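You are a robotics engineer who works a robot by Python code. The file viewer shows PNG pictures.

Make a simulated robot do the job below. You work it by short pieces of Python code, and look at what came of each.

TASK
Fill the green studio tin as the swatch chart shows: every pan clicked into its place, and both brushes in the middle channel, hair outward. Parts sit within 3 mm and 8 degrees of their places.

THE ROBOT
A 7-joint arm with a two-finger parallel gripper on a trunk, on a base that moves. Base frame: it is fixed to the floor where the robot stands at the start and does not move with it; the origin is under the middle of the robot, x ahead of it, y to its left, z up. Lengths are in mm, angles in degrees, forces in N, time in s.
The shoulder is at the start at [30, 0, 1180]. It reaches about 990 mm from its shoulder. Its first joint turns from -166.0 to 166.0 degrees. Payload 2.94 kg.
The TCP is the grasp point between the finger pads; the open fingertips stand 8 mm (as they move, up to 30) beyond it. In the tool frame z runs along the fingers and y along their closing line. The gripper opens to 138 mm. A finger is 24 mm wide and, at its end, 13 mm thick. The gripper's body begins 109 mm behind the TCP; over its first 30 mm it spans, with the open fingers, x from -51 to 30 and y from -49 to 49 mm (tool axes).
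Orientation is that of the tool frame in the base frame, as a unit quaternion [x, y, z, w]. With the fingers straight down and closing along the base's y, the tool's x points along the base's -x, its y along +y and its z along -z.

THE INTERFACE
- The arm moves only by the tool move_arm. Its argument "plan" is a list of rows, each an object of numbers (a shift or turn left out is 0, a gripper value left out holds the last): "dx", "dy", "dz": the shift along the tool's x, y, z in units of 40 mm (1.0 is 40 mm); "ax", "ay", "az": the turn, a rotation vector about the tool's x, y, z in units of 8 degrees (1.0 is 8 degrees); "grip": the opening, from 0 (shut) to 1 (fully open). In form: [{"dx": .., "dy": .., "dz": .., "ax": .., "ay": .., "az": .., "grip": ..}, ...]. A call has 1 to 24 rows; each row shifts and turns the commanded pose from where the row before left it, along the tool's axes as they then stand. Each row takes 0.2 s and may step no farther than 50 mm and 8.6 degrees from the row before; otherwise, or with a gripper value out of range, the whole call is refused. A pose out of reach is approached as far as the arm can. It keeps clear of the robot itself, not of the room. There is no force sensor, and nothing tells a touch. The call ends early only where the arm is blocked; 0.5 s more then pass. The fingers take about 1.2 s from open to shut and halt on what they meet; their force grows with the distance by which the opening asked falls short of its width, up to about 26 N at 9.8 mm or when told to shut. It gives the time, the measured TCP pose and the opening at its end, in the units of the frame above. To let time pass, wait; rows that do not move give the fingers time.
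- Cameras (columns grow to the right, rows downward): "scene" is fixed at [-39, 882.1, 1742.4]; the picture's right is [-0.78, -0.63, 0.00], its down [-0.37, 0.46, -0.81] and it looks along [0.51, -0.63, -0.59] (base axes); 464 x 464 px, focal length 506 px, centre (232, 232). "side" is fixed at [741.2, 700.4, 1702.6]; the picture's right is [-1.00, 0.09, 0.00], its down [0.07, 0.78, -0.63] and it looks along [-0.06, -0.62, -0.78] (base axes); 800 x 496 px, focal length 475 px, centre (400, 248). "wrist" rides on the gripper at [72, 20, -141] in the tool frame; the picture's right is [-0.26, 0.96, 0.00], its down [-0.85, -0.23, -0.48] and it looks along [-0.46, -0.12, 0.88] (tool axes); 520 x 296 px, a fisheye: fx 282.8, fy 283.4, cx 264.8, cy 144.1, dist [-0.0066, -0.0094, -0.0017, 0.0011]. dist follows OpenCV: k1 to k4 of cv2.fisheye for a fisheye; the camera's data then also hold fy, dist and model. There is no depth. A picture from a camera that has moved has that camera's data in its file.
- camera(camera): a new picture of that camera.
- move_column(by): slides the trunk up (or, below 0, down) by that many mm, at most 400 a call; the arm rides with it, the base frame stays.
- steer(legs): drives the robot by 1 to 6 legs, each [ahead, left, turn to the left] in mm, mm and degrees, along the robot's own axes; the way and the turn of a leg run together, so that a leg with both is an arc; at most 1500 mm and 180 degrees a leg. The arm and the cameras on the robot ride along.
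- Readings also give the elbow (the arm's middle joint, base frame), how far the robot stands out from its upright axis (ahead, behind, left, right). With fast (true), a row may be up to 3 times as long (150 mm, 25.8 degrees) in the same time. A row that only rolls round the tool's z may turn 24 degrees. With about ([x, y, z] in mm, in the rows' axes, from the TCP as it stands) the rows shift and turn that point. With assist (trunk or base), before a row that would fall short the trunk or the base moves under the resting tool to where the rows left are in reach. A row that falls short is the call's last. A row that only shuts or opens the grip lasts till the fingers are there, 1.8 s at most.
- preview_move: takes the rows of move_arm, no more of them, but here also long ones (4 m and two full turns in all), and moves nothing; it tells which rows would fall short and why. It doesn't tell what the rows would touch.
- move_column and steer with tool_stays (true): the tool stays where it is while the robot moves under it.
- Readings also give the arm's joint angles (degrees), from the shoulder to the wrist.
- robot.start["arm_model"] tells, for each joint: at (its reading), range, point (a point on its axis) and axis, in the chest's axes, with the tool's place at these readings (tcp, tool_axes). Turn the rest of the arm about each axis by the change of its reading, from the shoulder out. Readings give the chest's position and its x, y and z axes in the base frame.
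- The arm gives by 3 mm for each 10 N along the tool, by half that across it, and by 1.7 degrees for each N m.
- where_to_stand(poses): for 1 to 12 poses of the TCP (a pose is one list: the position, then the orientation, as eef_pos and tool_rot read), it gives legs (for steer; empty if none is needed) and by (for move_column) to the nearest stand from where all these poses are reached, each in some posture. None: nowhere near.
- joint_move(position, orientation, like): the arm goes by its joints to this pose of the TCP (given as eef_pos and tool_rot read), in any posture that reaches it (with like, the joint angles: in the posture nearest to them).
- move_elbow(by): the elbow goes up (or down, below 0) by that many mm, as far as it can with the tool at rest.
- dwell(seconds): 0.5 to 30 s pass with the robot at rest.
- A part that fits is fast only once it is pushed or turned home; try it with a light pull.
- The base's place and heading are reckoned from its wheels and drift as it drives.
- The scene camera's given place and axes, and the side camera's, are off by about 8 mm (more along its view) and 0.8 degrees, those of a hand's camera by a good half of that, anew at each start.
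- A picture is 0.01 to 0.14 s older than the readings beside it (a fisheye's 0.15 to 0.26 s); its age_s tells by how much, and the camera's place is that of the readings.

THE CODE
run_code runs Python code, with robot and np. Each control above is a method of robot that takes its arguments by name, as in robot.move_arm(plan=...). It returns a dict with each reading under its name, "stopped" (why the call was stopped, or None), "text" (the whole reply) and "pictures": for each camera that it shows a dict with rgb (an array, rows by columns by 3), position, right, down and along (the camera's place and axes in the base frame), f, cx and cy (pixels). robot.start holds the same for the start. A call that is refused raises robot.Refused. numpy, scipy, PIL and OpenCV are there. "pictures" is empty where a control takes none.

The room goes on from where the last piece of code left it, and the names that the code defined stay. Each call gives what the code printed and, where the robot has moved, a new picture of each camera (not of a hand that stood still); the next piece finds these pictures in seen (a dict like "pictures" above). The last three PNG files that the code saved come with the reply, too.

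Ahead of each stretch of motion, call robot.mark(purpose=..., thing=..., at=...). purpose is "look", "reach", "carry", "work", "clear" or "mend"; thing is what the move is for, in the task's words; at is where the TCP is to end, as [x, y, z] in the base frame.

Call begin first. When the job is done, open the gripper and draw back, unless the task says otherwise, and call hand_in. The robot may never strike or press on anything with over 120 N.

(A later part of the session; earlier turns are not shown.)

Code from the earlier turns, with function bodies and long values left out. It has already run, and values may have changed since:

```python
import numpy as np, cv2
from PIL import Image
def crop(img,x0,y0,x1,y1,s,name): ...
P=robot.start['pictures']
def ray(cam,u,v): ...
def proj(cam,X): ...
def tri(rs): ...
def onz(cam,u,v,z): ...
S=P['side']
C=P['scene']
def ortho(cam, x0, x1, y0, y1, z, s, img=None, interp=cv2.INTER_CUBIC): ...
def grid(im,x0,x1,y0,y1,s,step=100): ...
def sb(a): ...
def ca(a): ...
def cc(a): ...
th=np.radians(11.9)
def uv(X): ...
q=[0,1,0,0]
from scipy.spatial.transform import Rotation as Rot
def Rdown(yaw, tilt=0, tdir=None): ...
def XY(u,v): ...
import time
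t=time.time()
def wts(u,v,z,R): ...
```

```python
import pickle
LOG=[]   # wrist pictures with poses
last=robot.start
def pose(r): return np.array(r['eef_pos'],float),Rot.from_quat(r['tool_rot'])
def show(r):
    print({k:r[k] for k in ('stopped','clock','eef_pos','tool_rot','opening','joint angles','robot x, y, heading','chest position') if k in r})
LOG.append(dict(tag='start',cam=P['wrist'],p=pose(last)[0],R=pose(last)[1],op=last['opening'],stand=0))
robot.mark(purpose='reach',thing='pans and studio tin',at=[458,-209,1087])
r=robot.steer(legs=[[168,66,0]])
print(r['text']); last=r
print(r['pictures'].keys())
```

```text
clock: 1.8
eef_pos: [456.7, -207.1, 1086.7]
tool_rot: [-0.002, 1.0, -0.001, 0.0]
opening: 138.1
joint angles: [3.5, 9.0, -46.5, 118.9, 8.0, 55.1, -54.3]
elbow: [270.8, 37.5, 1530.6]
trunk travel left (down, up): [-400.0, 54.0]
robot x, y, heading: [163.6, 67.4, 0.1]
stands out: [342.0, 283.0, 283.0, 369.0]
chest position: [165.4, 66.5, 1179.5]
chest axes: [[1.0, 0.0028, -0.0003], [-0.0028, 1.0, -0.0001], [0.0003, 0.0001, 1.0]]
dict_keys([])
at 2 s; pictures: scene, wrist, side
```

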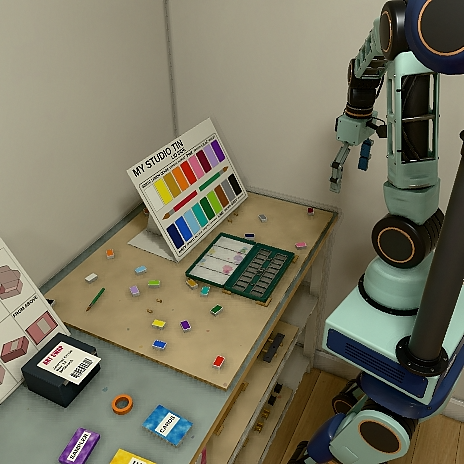

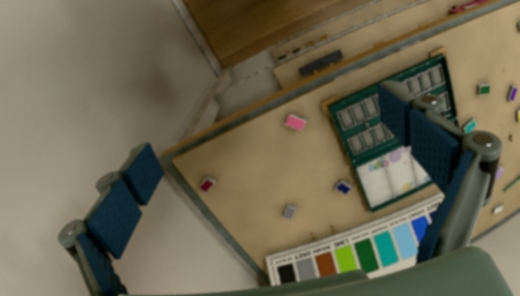

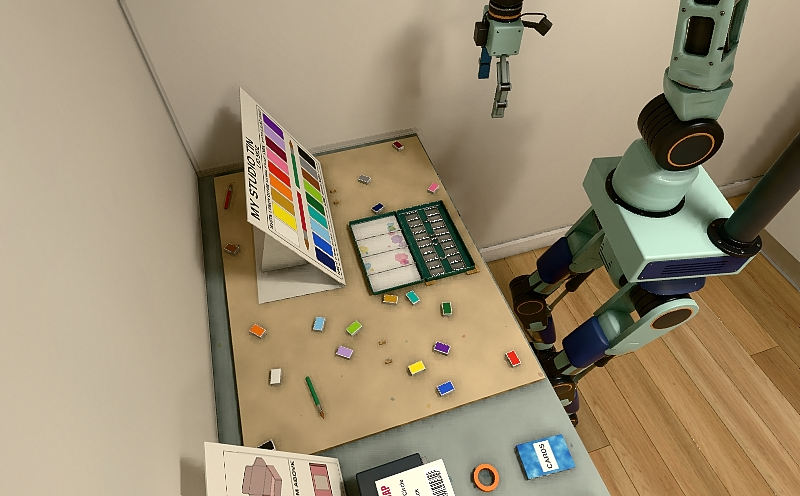

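```python
from scipy.spatial.transform import Slerp
LOG.append(dict(tag='stand',cam=seen['wrist'],p=pose(last)[0],R=pose(last)[1],op=last['opening'],stand=1))
FIX=[dict(tag='start',side=S,scene=C,p=pose(robot.start)[0],R=pose(robot.start)[1],op=138.1),dict(tag='stand',side=seen['side'],scene=seen['scene'],p=pose(last)[0],R=pose(last)[1],op=138.1)]
cmd=dict(p=pose(last)[0],R=pose(last)[1],g=1.0)
def plan_path(wps,start=None,blend=25):
    """wps: list of dict(p,R,op(mm),v(mm per row)); returns list of (p,R,g) one per row"""
    st=start or cmd
    p0,R0,g0=st['p'].copy(),st['R'],st['g']
    Ps=[p0];Rs=[R0];Gs=[g0];T=[0.]
    for w in wps:
        p=np.array(w.get('p',Ps[-1]),float);R=w.get('R',Rs[-1]);g=w['op']/138. if 'op' in w else Gs[-1]
        n=max(np.linalg.norm(p-Ps[-1])/w.get('v',46),np.degrees((Rs[-1].inv()*R).magnitude())/w.get('w',8.2),w.get('n',0.01))
        Ps.append(p);Rs.append(R);Gs.append(g);T.append(T[-1]+n)
    T=np.array(T);Ps=np.array(Ps);N=max(1,int(np.ceil(T[-1]-1e-6)))
    sl=Slerp(T,Rot.concatenate(Rs))
    def at(t): return np.array([np.interp(t,T,Ps[:,i]) for i in range(3)])
    out=[]
    for i in range(1,N+1):
        t=min(T[-1]*i/N,T[-1]);h=min(0.7,t,T[-1]-t)
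        p=np.mean([at(t+s*h) for s in np.linspace(-1,1,5)],0) if blend else at(t)
        out.append((p,sl(t),float(np.clip(np.interp(t,T,Gs),0,1))))
    return out
def to_rows(seq,start=None):
    st=start or cmd;p,R=st['p'],st['R'];rows=[]
    for q,Q,g in seq:
        d=R.inv().apply(q-p)/40;a=np.degrees((R.inv()*Q).as_rotvec())/8
        rows.append(dict(dx=float(d[0]),dy=float(d[1]),dz=float(d[2]),ax=float(a[0]),ay=float(a[1]),az=float(a[2]),grip=g));p,R=q,Q
    return rows
HIST=[]
def go(wps,tag='',blend=25,quiet=False):
    global last
    seq=plan_path(wps,blend=blend)
    while seq:
        part,seq=seq[:24],seq[24:]
        r=robot.move_arm(plan=to_rows(part));last=r
        cmd.update(p=part[-1][0].copy(),R=part[-1][1],g=part[-1][2])
        if r['stopped']:
            print('STOPPED',r['text']);p,R=pose(r);cmd.update(p=p,R=R);raise RuntimeError('stopped')
    p,R=pose(r);e=p-cmd['p'];er=np.degrees((R*cmd['R'].inv()).as_rotvec())
    HIST.append((tag,cmd['p'].copy(),cmd['R'],r['eef_pos'],r['tool_rot'],r['opening'],r['joint angles'],r['chest position']))
    if not quiet: print(tag,'t',r['clock'],'p',p,'err',e.round(1),'rot err',er.round(2),'op',r['opening'],'j',r['joint angles'],'chest z',r['chest position'][2])
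    return r
def snap(tag,fixed=True):
    c=robot.camera(camera='wrist');w=c['pictures']['wrist']
    p,R=pose(c) if 'eef_pos' in c else pose(last)
    d=dict(tag=tag,cam=w,p=p,R=R,op=c.get('opening',last['opening']),stand=1,cp=cmd['p'].copy(),cR=cmd['R']);LOG.append(d)
    if fixed:
        FIX.append(dict(tag=tag,side=robot.camera(camera='side')['pictures']['side'],scene=robot.camera(camera='scene')['pictures']['scene'],p=p,R=R,op=d['op']))
    return d
def big(d,name,s=2.5):
    crop(d['cam']['rgb'],0,0,520,296,s,name)
def prev(wps):
    seq=plan_path(wps);rows=to_rows(seq)
    return robot.preview_move(plan=rows[:24])['text']
w=[dict(p=[580,-105,890],R=Rdown(-78),op=100)]
print(prev(w))
robot.mark(purpose='look',thing='studio tin, on the way to the lemon pan',at=[580,-105,890])
r=go(w,'look1');print(r['text']);print(r['pictures'].keys())
d1=snap('look1');big(d1,'a.png');print(d1['p'],d1['cam']['position'],d1['cam']['age_s'])
```

```text
every row is in reach
look1 t 4.6 p [ 580.3 -103.3  891. ] err [0.3 1.7 1. ] rot err [0.07 0.09 0.02] op 100.1 j [-8.9, 41.9, -40.0, 118.4, 46.2, 36.6, 15.1] chest z 1179.8
clock: 4.6
eef_pos: [580.3, -103.3, 891.0]
tool_rot: [0.629, 0.777, 0.0, -0.001]
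opening: 100.1
joint angles: [-8.9, 41.9, -40.0, 118.4, 46.2, 36.6, 15.1]
elbow: [456.7, 87.4, 1432.8]
joints allow a turn about the tool's z of: [170.0, -280.0]
trunk travel left (down, up): [-400.0, 54.0]
robot x, y, heading: [161.8, 66.5, 0.6]
stands out: [488.0, 283.0, 283.0, 283.0]
chest position: [165.7, 66.7, 1179.8]
chest axes: [[1.0, 0.0029, 0.0], [-0.0029, 1.0, 0.0], [0.0, 0.0, 1.0]]
dict_keys([])
[ 580.3 -103.3  891. ] [ 584.5  -27.1 1031.5] 0.159
at 5 s; pictures: scene, wrist, side, a.png
```

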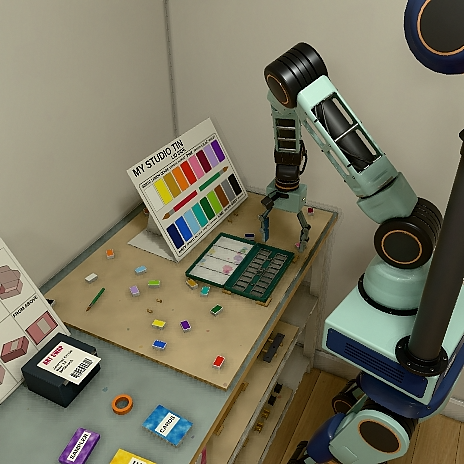

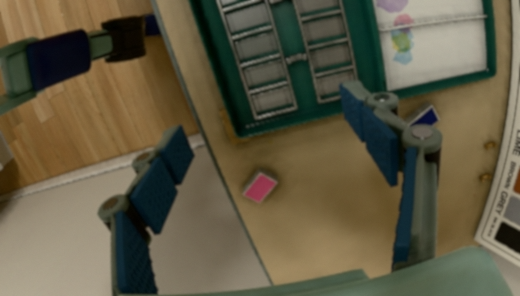

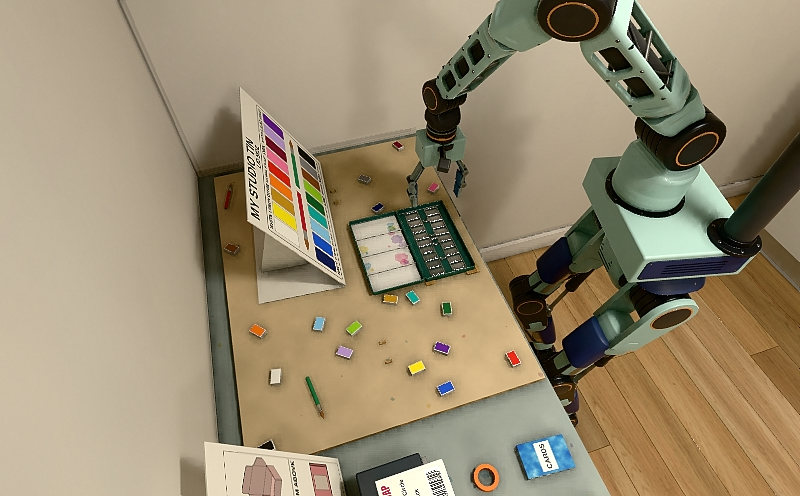

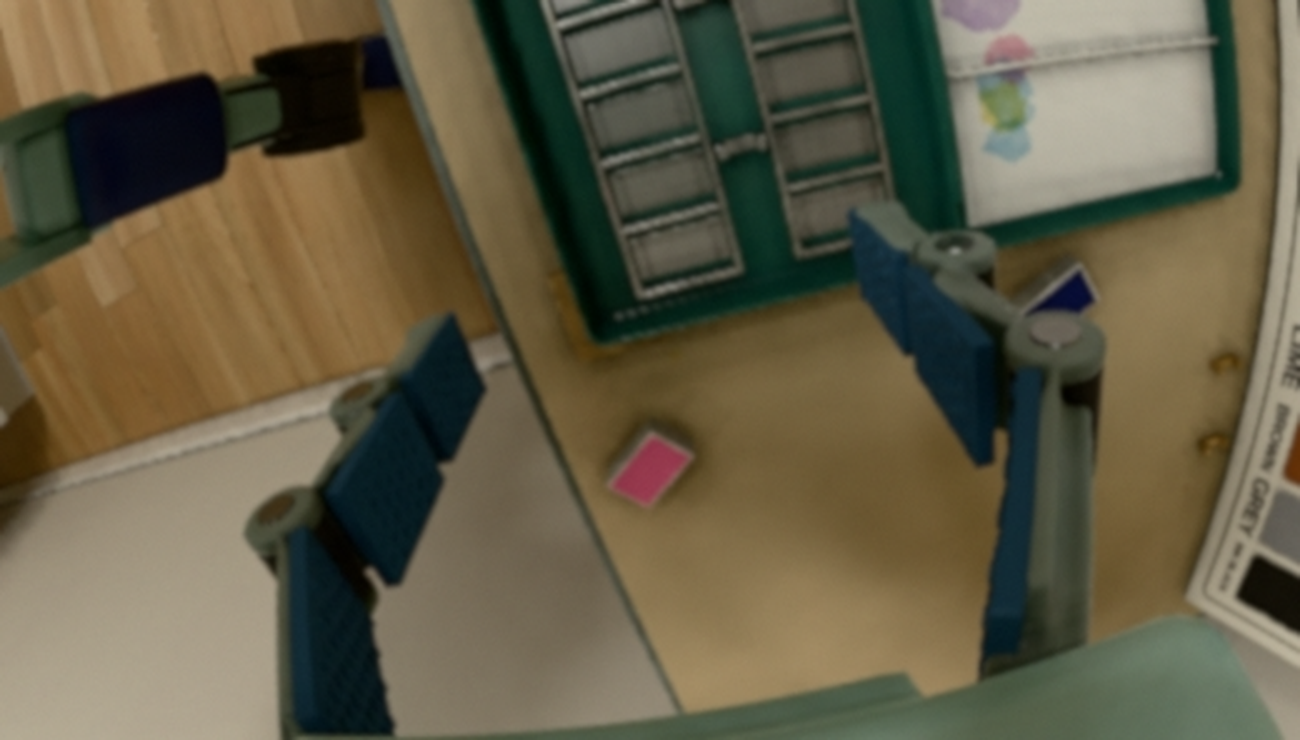

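```python
robot.mark(purpose='look',thing='studio tin, on the way to the lemon pan',at=[578,5,868])
r=go([dict(p=[578,5,868],op=100)],'look2')
d2=snap('look2');big(d2,'a.png')
Image.fromarray(ortho(d2['cam'],480,700,-180,100,800,4)).save('b.png')
Image.fromarray(ortho(d1['cam'],480,700,-180,100,800,4)).save('c.png')
```

```text
look2 t 5.7 p [577.7   3.4 869. ] err [-0.3 -1.6  1. ] rot err [-0.25  0.06  0.02] op 100.1 j [-22.4, 41.1, -36.7, 124.8, 50.6, 30.3, 24.8] chest z 1179.0
at 6 s; pictures: scene, wrist, side, a.png, b.png, c.png
```

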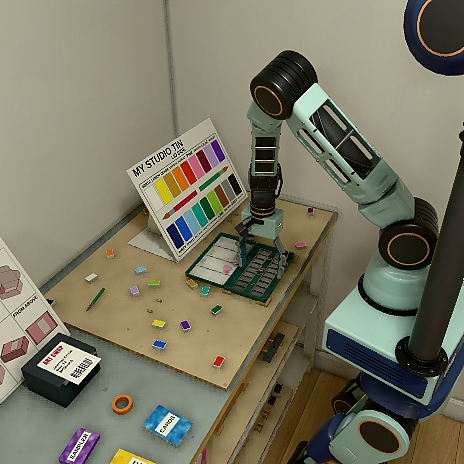

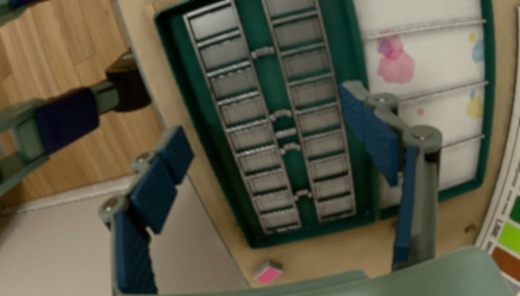

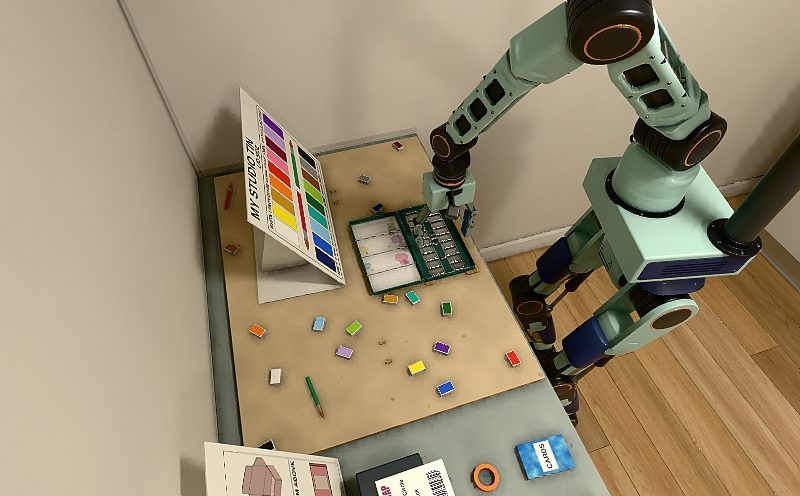

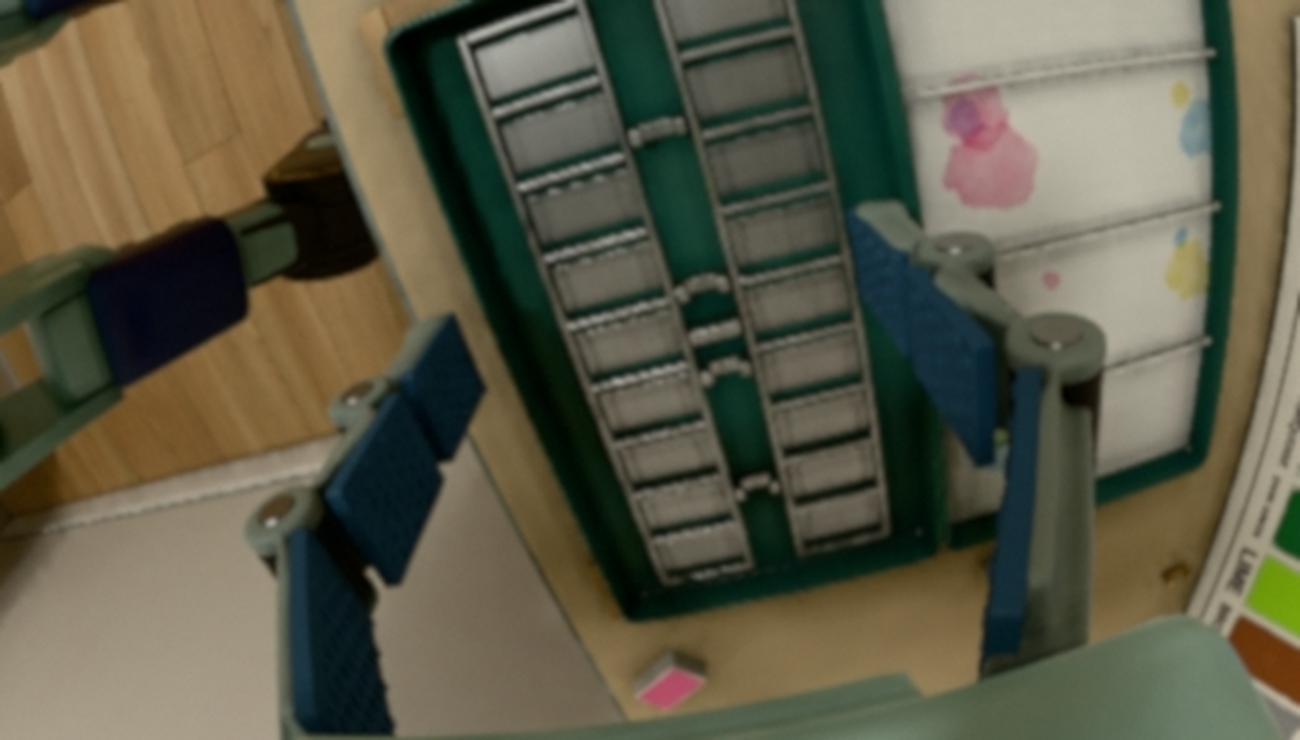

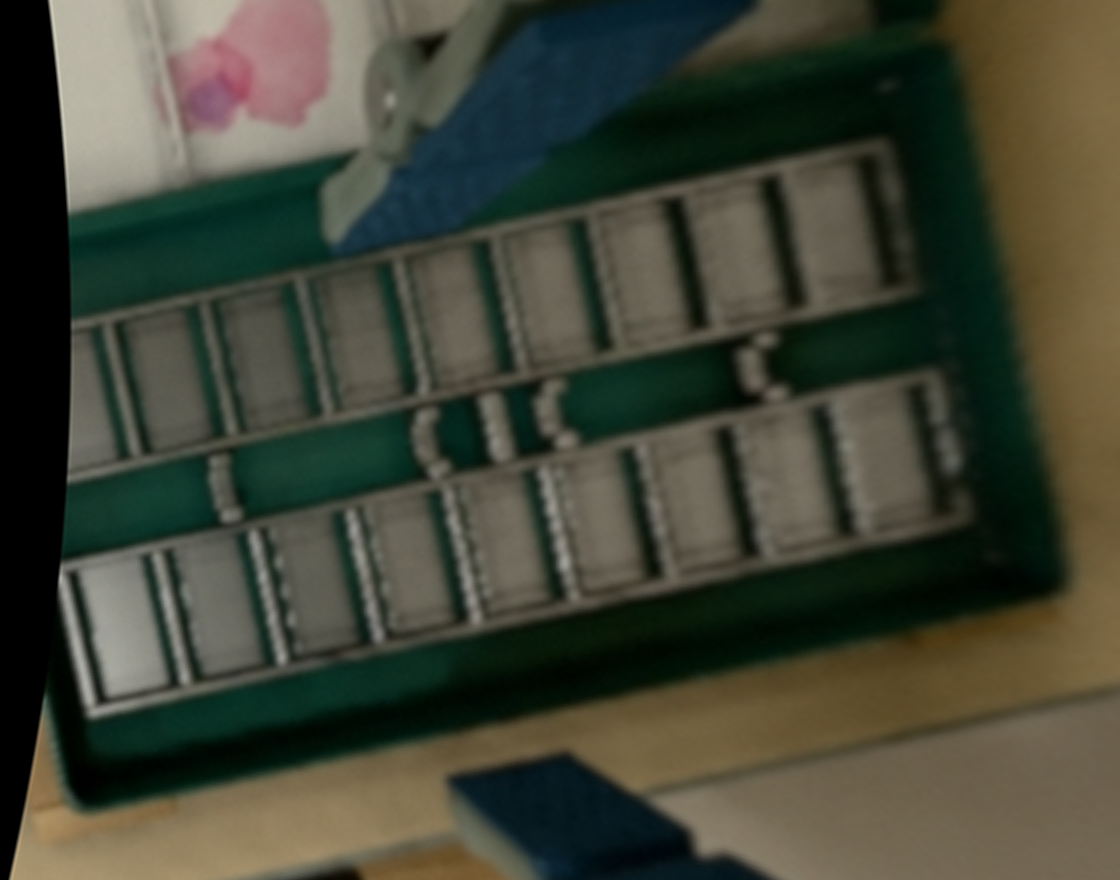

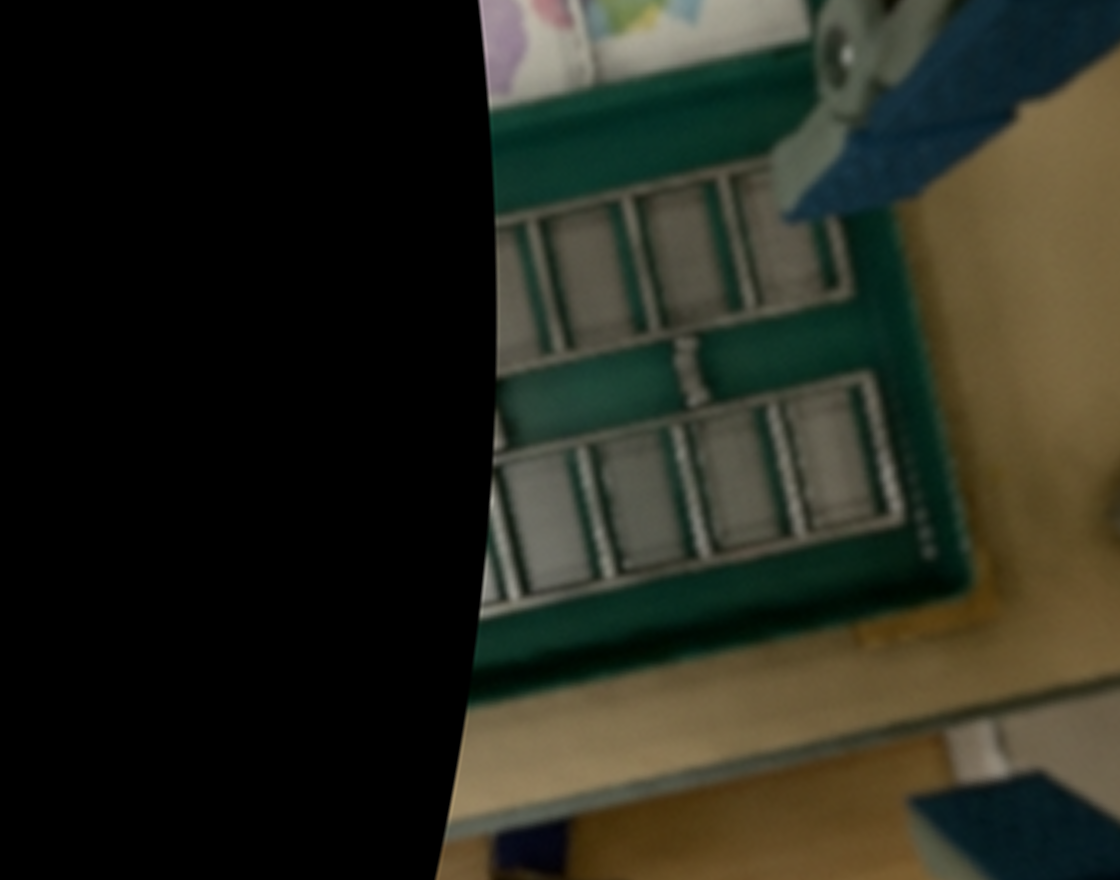

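```python
def sharp(img,s=1.2,a=1.5):
    f=img.astype(np.float32);return np.clip(f+a*(f-cv2.GaussianBlur(f,(0,0),s)),0,255).astype(np.uint8)
def zoom(img,x0,y0,x1,y1,s,name,gain=1.0,sh=True,pts=None,lines=None):
    im=sharp(img) if sh else img
    im=np.clip(im.astype(float)*gain,0,255).astype(np.uint8)
    # pixel centres at integer coords
    M=np.array([[1/s,0,x0],[0,1/s,y0]],float)
    o=cv2.warpAffine(im,M,(int((x1-x0)*s),int((y1-y0)*s)),flags=cv2.INTER_CUBIC|cv2.WARP_INVERSE_MAP)
    if lines is not None:
        for L in lines:
            q=np.round((np.array(L)-[x0,y0])*s*16).astype(np.int32);cv2.polylines(o,[q],False,(255,0,0),1,cv2.LINE_AA,4)
    if pts is not None:
        for q in pts:
            q=np.round((np.array(q)-[x0,y0])*s).astype(int);cv2.drawMarker(o,(int(q[0]),int(q[1])),(255,0,0),cv2.MARKER_CROSS,9,1)
    if name: Image.fromarray(o).save(name)
    return o
zoom(d2['cam']['rgb'],150,0,370,150,6,'a.png',1.4)
zoom(d2['cam']['rgb'],200,100,400,260,6,'b.png',1.4)
zoom(d1['cam']['rgb'],200,0,400,150,6,'c.png',1.4)
c2=robot.camera(camera='wrist')['pictures']['wrist']
print(np.abs(c2['rgb'].astype(int)-d2['cam']['rgb']).mean(),c2['position'],d2['cam']['position'])
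for d in LOG:
    R=d['R'].as_matrix();c=d['cam']
    print(d['tag'],(R.T@(c['position']-d['p'])).round(2),(R.T@c['right']).round(4),(R.T@c['down']).round(4),(R.T@c['along']).round(4))
```

```text
5.66393147955648 [ 582.2   80.7 1010.7] [ 582.2   80.7 1010.7]
start [  72.3    20.52 -140.54] [-0.2629  0.9648 -0.0033] [-0.8485 -0.2328 -0.4753] [-0.4594 -0.1221  0.8797]
stand [  72.72   19.71 -141.44] [-2.633e-01  9.648e-01 -7.000e-04] [-0.8482 -0.2318 -0.4762] [-0.4597 -0.1247  0.8792]
look1 [  73.87   19.8  -140.41] [-2.634e-01  9.646e-01  5.000e-04] [-0.8488 -0.2316 -0.4754] [-0.4586 -0.1258  0.8797]
look2 [  74.09   20.23 -142.04] [-0.263   0.9648  0.0011] [-0.849  -0.2309 -0.4752] [-0.4583 -0.1259  0.8799]
at 6 s; pictures: a.png, b.png, c.png
```

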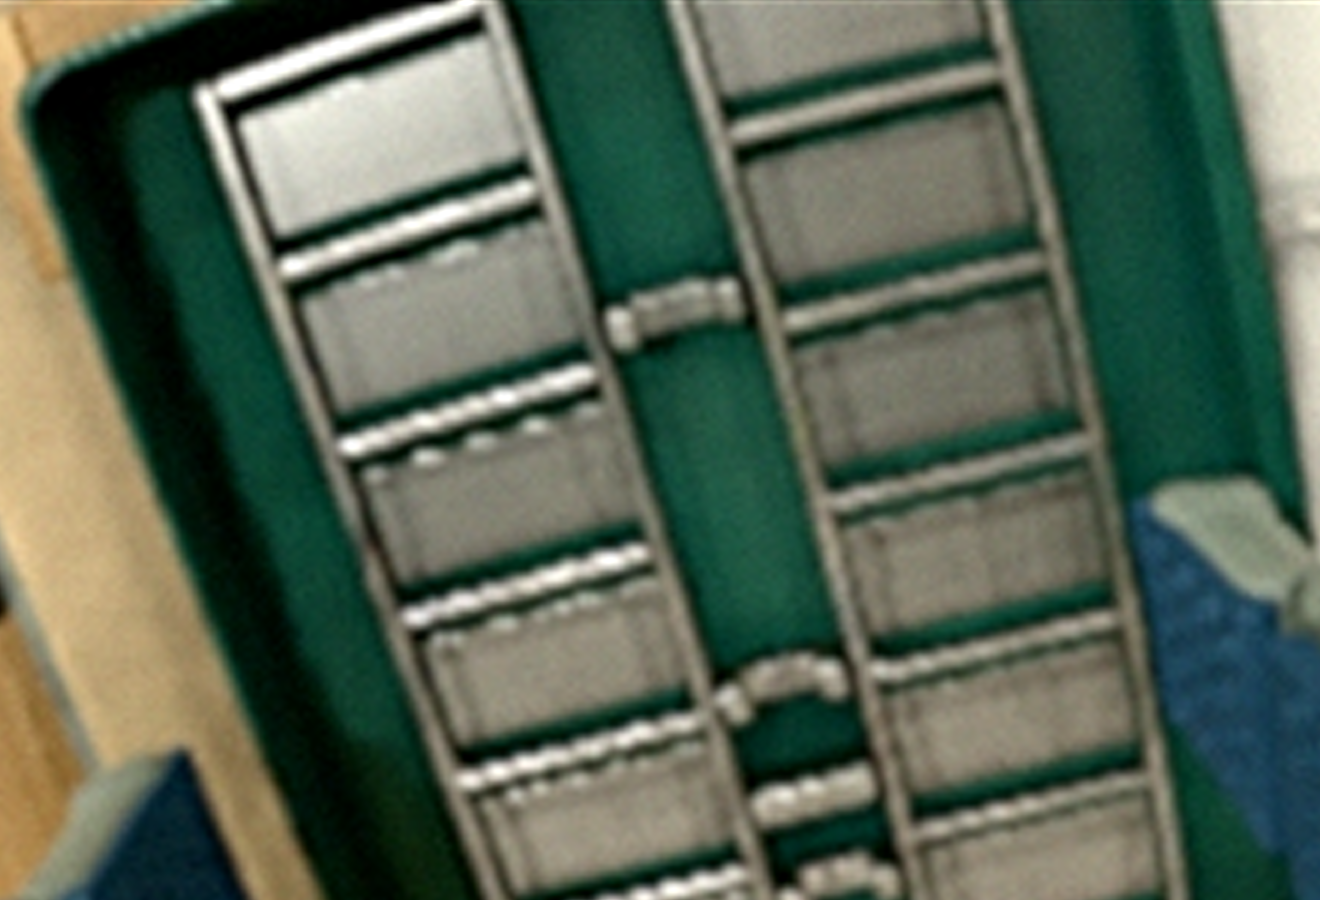

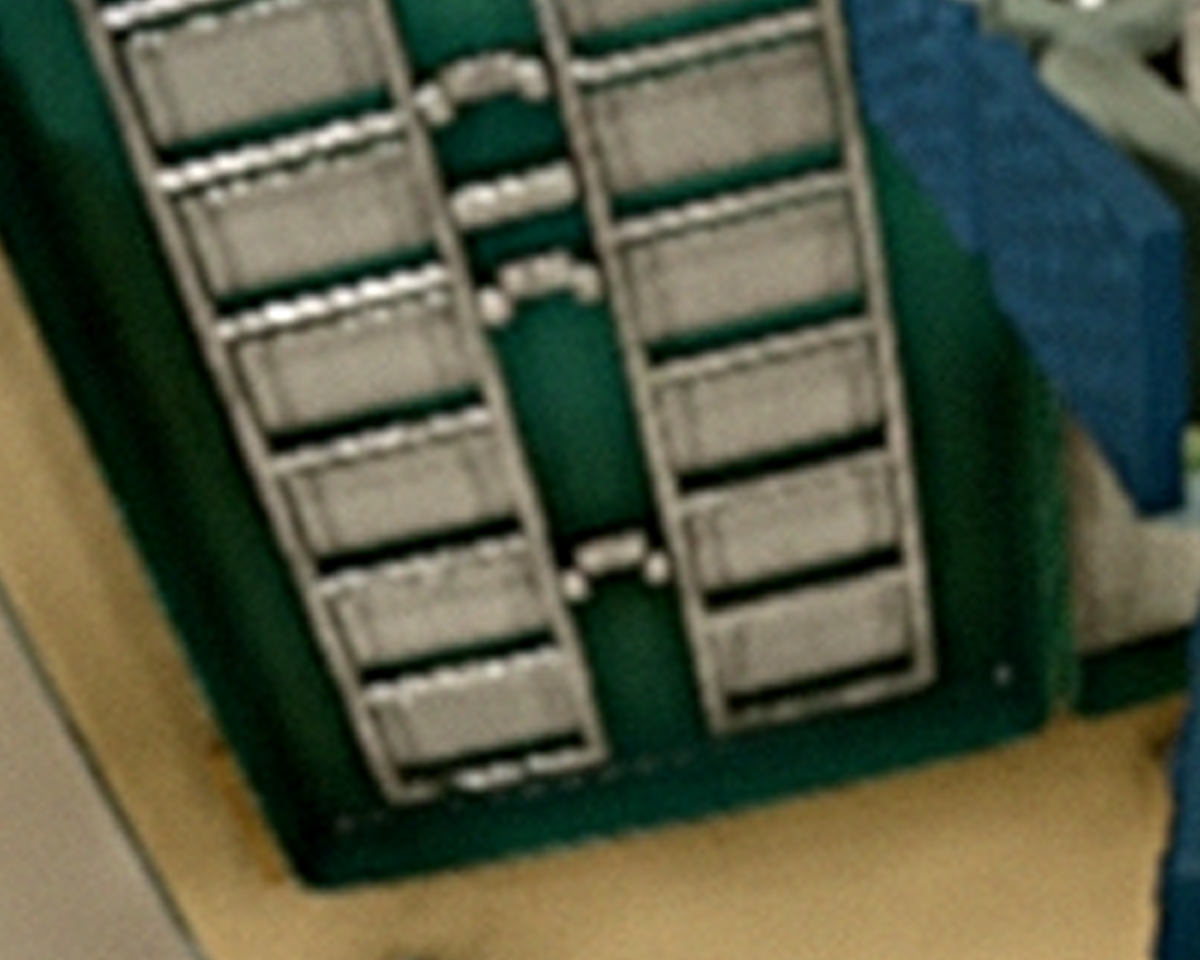

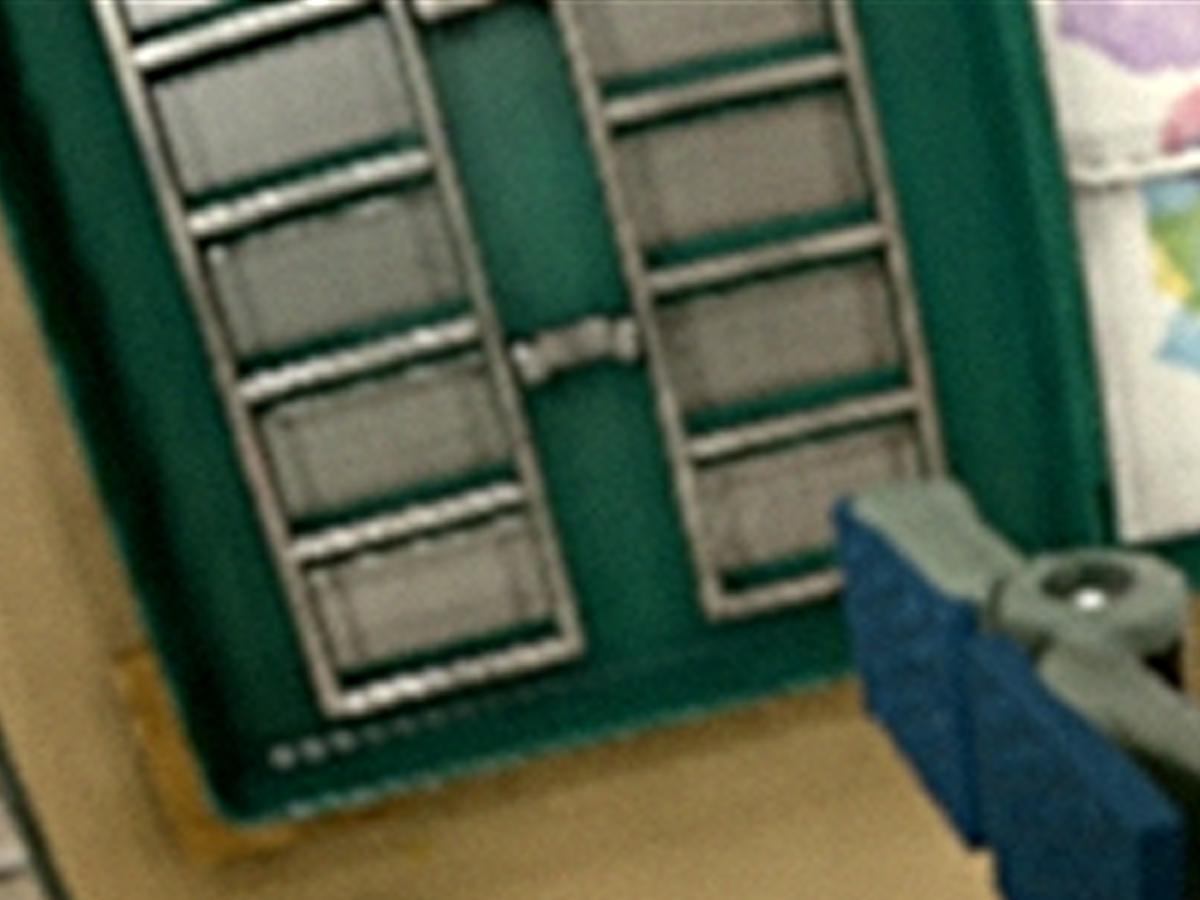

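```python
print(robot.camera(camera='wrist').keys())
def avgpic(name,n=5):
    ps=[robot.camera(camera=name)['pictures'][name] for _ in range(n)]
    c=dict(ps[0]);c['rgb']=np.mean([p['rgb'].astype(float) for p in ps],0).round().astype(np.uint8);return c
d2['cam']=avgpic('wrist',6)
from scipy.optimize import least_squares
from scipy.ndimage import map_coordinates
def mkcam(base,pos,Rc):
    c=dict(base);M=Rc.as_matrix();c.update(position=np.array(pos,float),right=M[:,0],down=M[:,1],along=M[:,2]);return c
def camR(c): return Rot.from_matrix(np.stack([c['right'],c['down'],c['along']],1))
# tin model: a along rows (toward +v, left), b across (toward +u)
tin=dict(c=np.array([574.,-25.,826.]),yaw=12.3,pitch=21.9,bi=8.5,bo=41.5,dh=0.)
def tinW(t,a,b,z=0):
    y=np.radians(t['yaw']);a,b,z=np.broadcast_arrays(np.atleast_1d(a).astype(float),b,z)
    return np.stack([t['c'][0]+b*np.cos(y)-a*np.sin(y),t['c'][1]+b*np.sin(y)+a*np.cos(y),t['c'][2]+z],-1)
def tinlines(t):
    L=[]
    for s in(-1,1):
        for k in range(10): L.append(tinW(t,(k-4.5)*t['pitch'],s*np.linspace(t['bi'],t['bo'],8),t['dh']))
        for b in(t['bi'],t['bo']): L.append(tinW(t,np.linspace(-4.5,4.5,30)*t['pitch'],s*b))
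    return L
# manual corner picks (rail/divider crossings)
m2=[((4.5,-1,'bo'),(150+207/6,95/6)),((3.5,-1,'bo'),(150+272/6,272/6)),((3.5,-1,'bi'),(150+545/6,183/6)),((3.5,1,'bi'),(150+718/6,138/6)),((3.5,1,'bo'),(150+1012/6,68/6)),((-4.5,-1,'bo'),(200+393/6,100+797/6)),((-4.5,-1,'bi'),(200+598/6,100+755/6)),((-4.5,1,'bi'),(200+720/6,100+725/6)),((-4.5,1,'bo'),(200+927/6,100+677/6)),((-.5,-1,'bo'),(200+208/6,100+335/6)),((-.5,1,'bo'),(200+862/6,100+175/6))]
m1=[((-4.5,-1,'bo'),(200+333/6,707/6)),((-4.5,-1,'bi'),(200+573/6,643/6)),((-4.5,1,'bi'),(200+714/6,610/6)),((-.5,-1,'bo'),(200+125/6,65/6)),((-1.5,1,'bo'),(200+848/6,63/6)),((-1.5,1,'bi'),(200+598/6,115/6)),((-3.5,1,'bo'),(200+922/6,398/6))]
def unp(x): return dict(c=x[:3],yaw=x[3],pitch=x[4],bi=x[5],bo=x[6],dh=0.)
def res(x):
    t=unp(x);r=[]
    for d,m in((d1,m1),(d2,m2)):
        for (k,s,b),q in m: r+=list(proj(d['cam'],tinW(t,k*t['pitch'],s*t[b]))[0]-q)
    return r
s=least_squares(res,[574,-25,826,12.3,21.9,8.5,41.5]);tin=unp(s.x);print(tin,np.round(s.fun,1))
zoom(d2['cam']['rgb'],150,0,400,260,4,'a.png',1.4,lines=[proj(d2['cam'],L) for L in tinlines(tin)])
zoom(d1['cam']['rgb'],200,0,400,150,5,'b.png',1.4,lines=[proj(d1['cam'],L) for L in tinlines(tin)])
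zoom(d2['cam']['rgb'],90,60,460,296,3.5,'c.png',1.6)
```

```text
dict_keys(['stopped', 'text', 'taken', 'pictures'])
{'c': array([591.51840602,  -9.15270722, 825.7228083 ]), 'yaw': np.float64(12.481183517839526), 'pitch': np.float64(21.799835905709813), 'bi': np.float64(9.589936989297358), 'bo': np.float64(41.97016945724493), 'dh': 0.0} [-0.   0.1 -0.2  0.6  0.   0.2  0.1 -0.6  1.  -0.3 -0.3  0.2  0.  -0.2
 -0.1 -0.2 -0.6  0.6  0.3  0.4  0.3 -0.2  0.1 -0.2  0.2 -0.4 -0.1 -0.2
 -0.   0.2 -0.5 -0.2  0.4 -0.2 -0.8  0. ]
at 6 s; pictures: a.png, b.png, c.png
```

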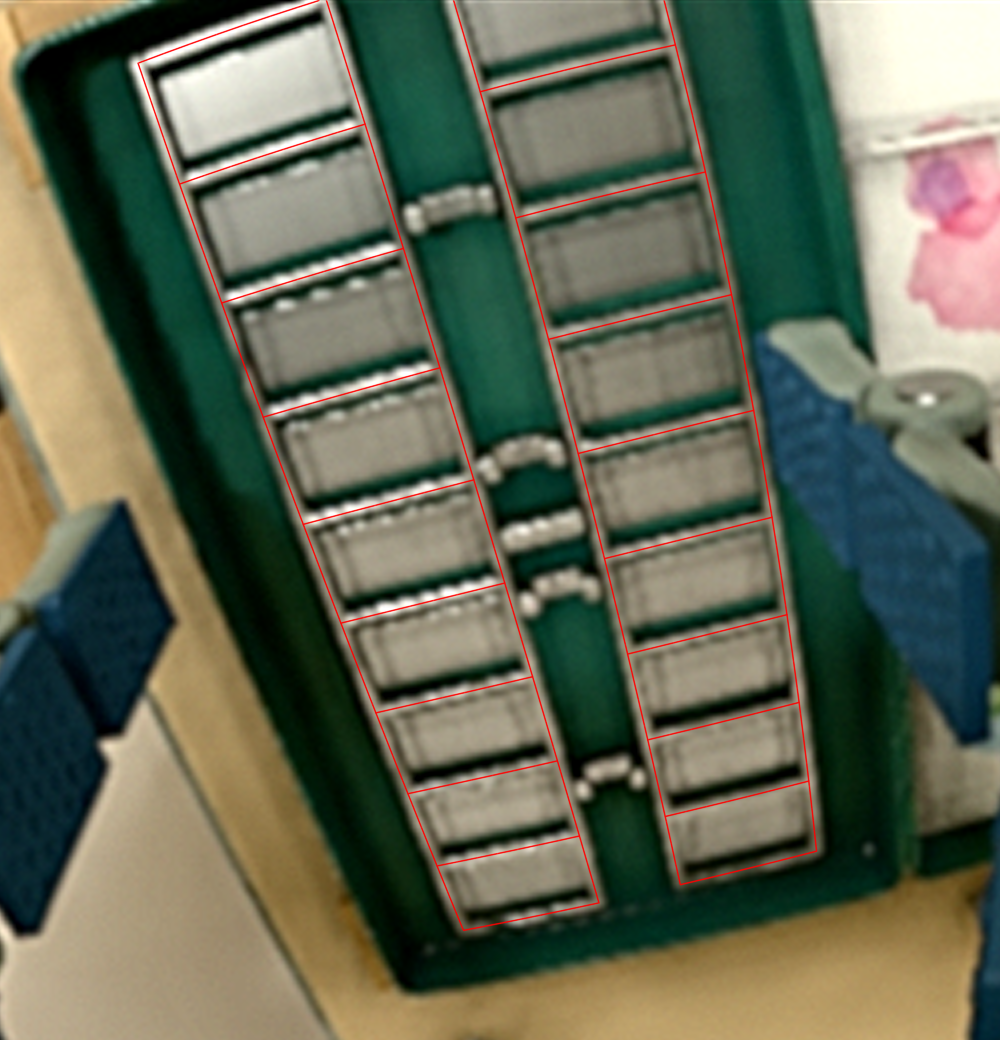

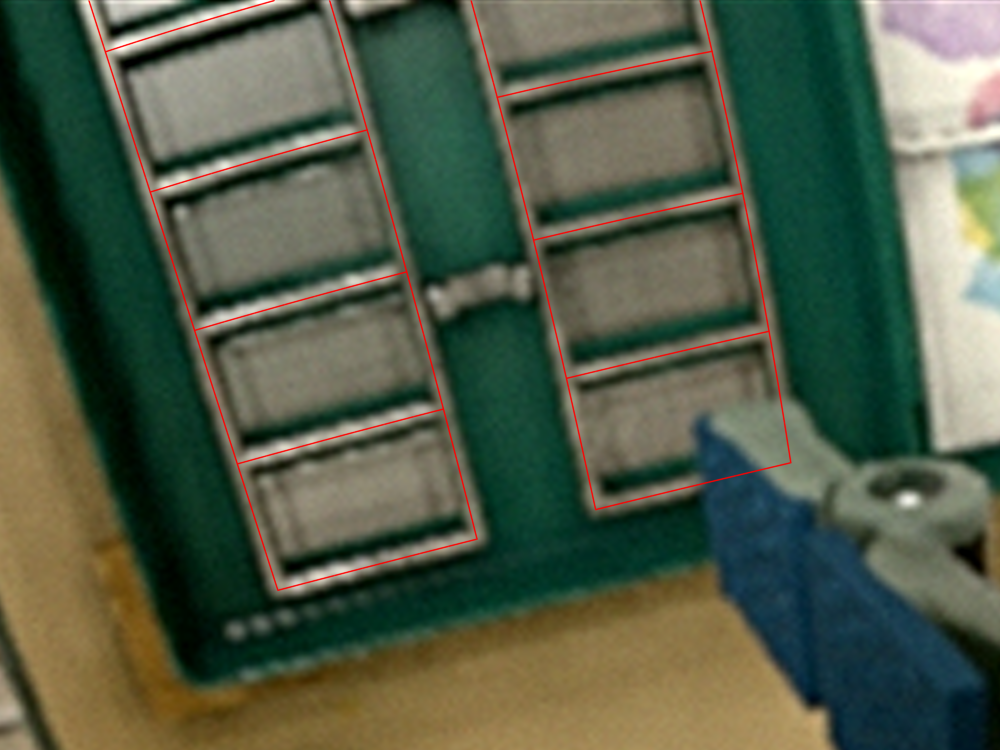

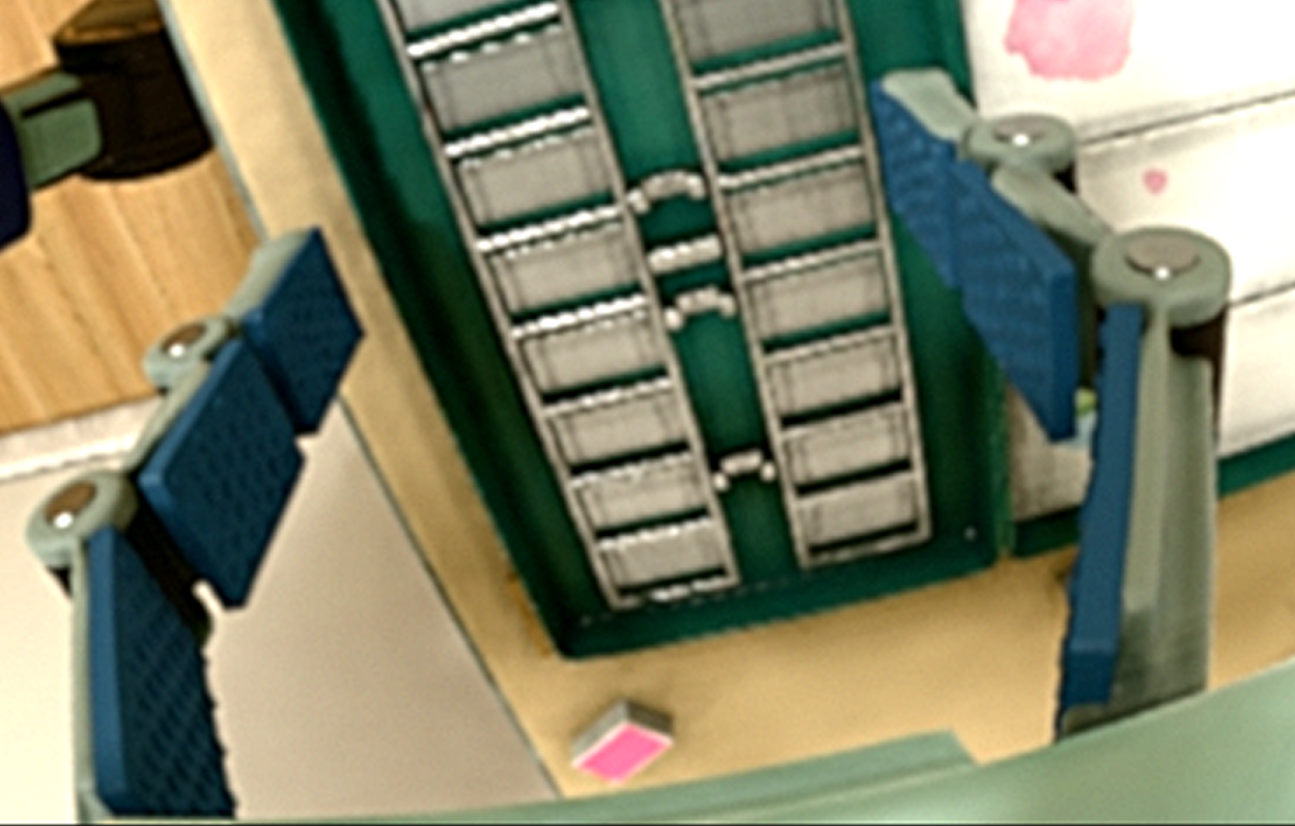

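```python
ax=np.mean([np.stack([d['R'].as_matrix().T@d['cam'][k] for k in('right','down','along')],1) for d in LOG],0)
RC0=Rot.from_matrix(ax);PC0=np.array([72.,20.,-141.])
print(RC0.as_matrix().round(4))
WB={k:v for k,v in d2['cam'].items() if k!='rgb'}
tc=mkcam(WB,PC0,RC0)
def ony(cam,u,v,y):
    o,d=ray(cam,u,v);return o+d*(y-o[1])/d[1]
w0=LOG[0]['cam']['rgb'];w1=LOG[1]['cam']['rgb']
o1=zoom(d2['cam']['rgb'],130,110,220,200,7,None,2.0)
o2=zoom(d2['cam']['rgb'],330,65,420,155,7,None,2.0)
o3=zoom(w0,100,130,190,220,7,None,2.0)
o4=zoom(w1,365,65,455,155,7,None,2.0)
Image.fromarray(np.vstack([np.hstack([o1,o2]),np.hstack([o3,o4])])).save('a.png')
```

```text
[[-2.632e-01 -8.486e-01 -4.590e-01]
 [ 9.648e-01 -2.318e-01 -1.246e-01]
 [-6.000e-04 -4.756e-01  8.797e-01]]
at 6 s; pictures: a.png
```

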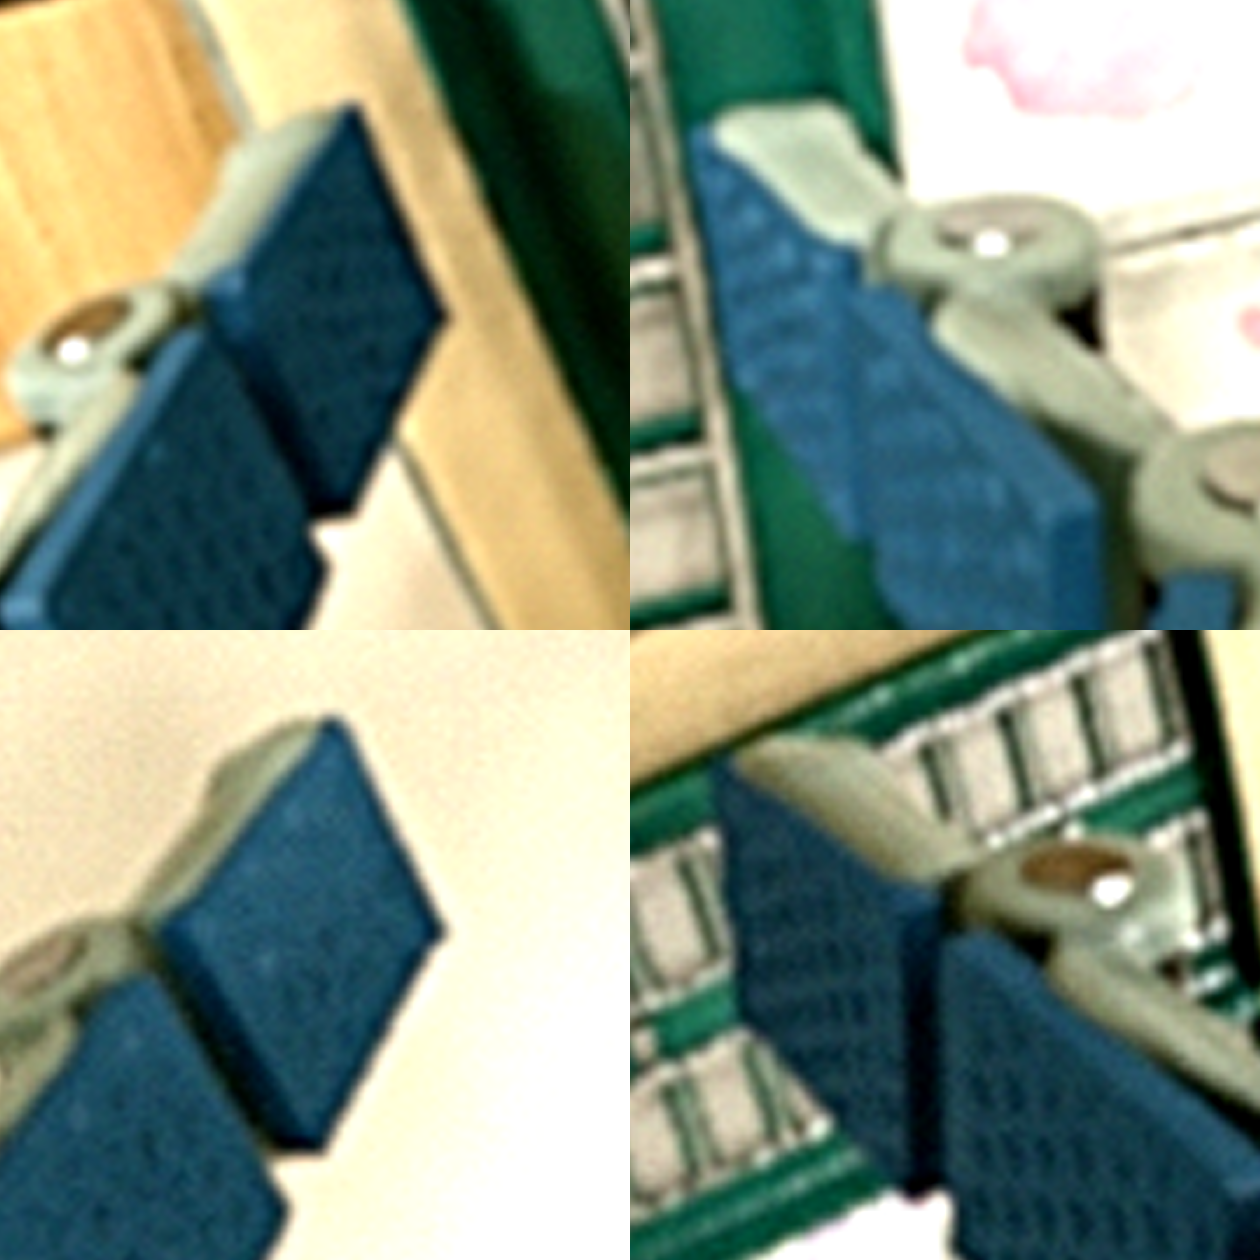

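```python
def zz(x0,y0,ox,oy,q): return (x0+(q[0]-ox)/7,y0+(q[1]-oy)/7)
FING=[]  # (op, side, xsign, tip?, uv)
for op,s,(x0,y0,ox,oy),qs in ((100.1,-1,(130,110,0,0),[(356,98),(450,320),(243,290),(350,515)]),(100.1,1,(330,65,630,0),[(690,128),(728,378),(830,265),(848,545)]),(138.1,-1,(100,130,0,630),[(338,708),(448,935),(190,925),(322,1155)]),(138.1,1,(365,65,630,630),[(710,765),(742,1020),(903,915),(908,1200)])):
    for (xs,tip),q in zip(((1,1),(-1,1),(1,0),(-1,0)),qs):
        u_=zz(x0,y0,ox,oy,q);FING.append((op,s,xs,tip,u_));print(op,s,xs,tip,ony(tc,*u_,s*op/2).round(1))
def r(x):
    c=mkcam(WB,PC0+x[:3],Rot.from_rotvec(np.radians(x[3:6]))*RC0);o=[]
    for op,s,xs,tip,q in FING:
        z=(x[7] if op<120 else x[8])-(0 if tip else x[9])
        o+=list((proj(c,[xs*x[6],s*op/2,z])[0]-q)/.6)
    return o+list(x[:3]/3)+list(x[3:6]/.35)+[(x[8]-8)/.5]
s=least_squares(r,[0,0,0,0,0,0,11,20,8,25]);print(s.x.round(2),np.round(s.fun,1))
print(np.sqrt(np.diag(np.linalg.inv(s.jac.T@s.jac))).round(2))
zoom(w1,150,30,520,296,3.5,'a.png',1.3)
zoom(w0,200,130,520,296,4,'b.png',1.3)
```

```text
100.1 -1 1 1 [ 17.1 -50.   17.8]
100.1 -1 -1 1 [ -6.7 -50.   17.4]
100.1 -1 1 0 [ 16.8 -50.  -16.5]
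100.1 -1 -1 0 [ -4.3 -50.  -17.2]
100.1 1 1 1 [17.8 50.  15.7]
100.1 1 -1 1 [-6.6 50.  17.5]
100.1 1 1 0 [ 20.5  50.  -24.6]
100.1 1 -1 0 [ -3.3  50.  -19.9]
138.1 -1 1 1 [ 17.3 -69.    3.8]
138.1 -1 -1 1 [ -7.  -69.    3.3]
138.1 -1 1 0 [ 16.9 -69.  -29.8]
138.1 -1 -1 0 [ -5.4 -69.  -30.2]
138.1 1 1 1 [17.  69.   2.6]
138.1 1 -1 1 [-5.1 69.   1.2]
138.1 1 1 0 [ 18.1  69.1 -33.2]
138.1 1 -1 0 [ -3.6  69.  -32.4]
[-6.56 -2.27  4.68 -0.48  0.3  -0.3  11.3  21.47  7.87 33.52] [ 0.   1.  -1.  -1.5  0.5 -1.1  2.6  2.1  1.5  1.2  1.7 -1.4 -3.4  0.8
  0.3  0.8 -0.1  1.  -1.6 -2.6 -0.5 -0.2  0.3  0.9  1.4 -0.6 -0.2 -1.1
 -1.1 -1.2  0.   1.6 -2.2 -0.8  1.6 -1.4  0.9 -0.9 -0.3]
[0.58 0.73 0.69 0.22 0.25 0.13 0.1  0.58 0.49 0.35]
at 6 s; pictures: a.png, b.png
```

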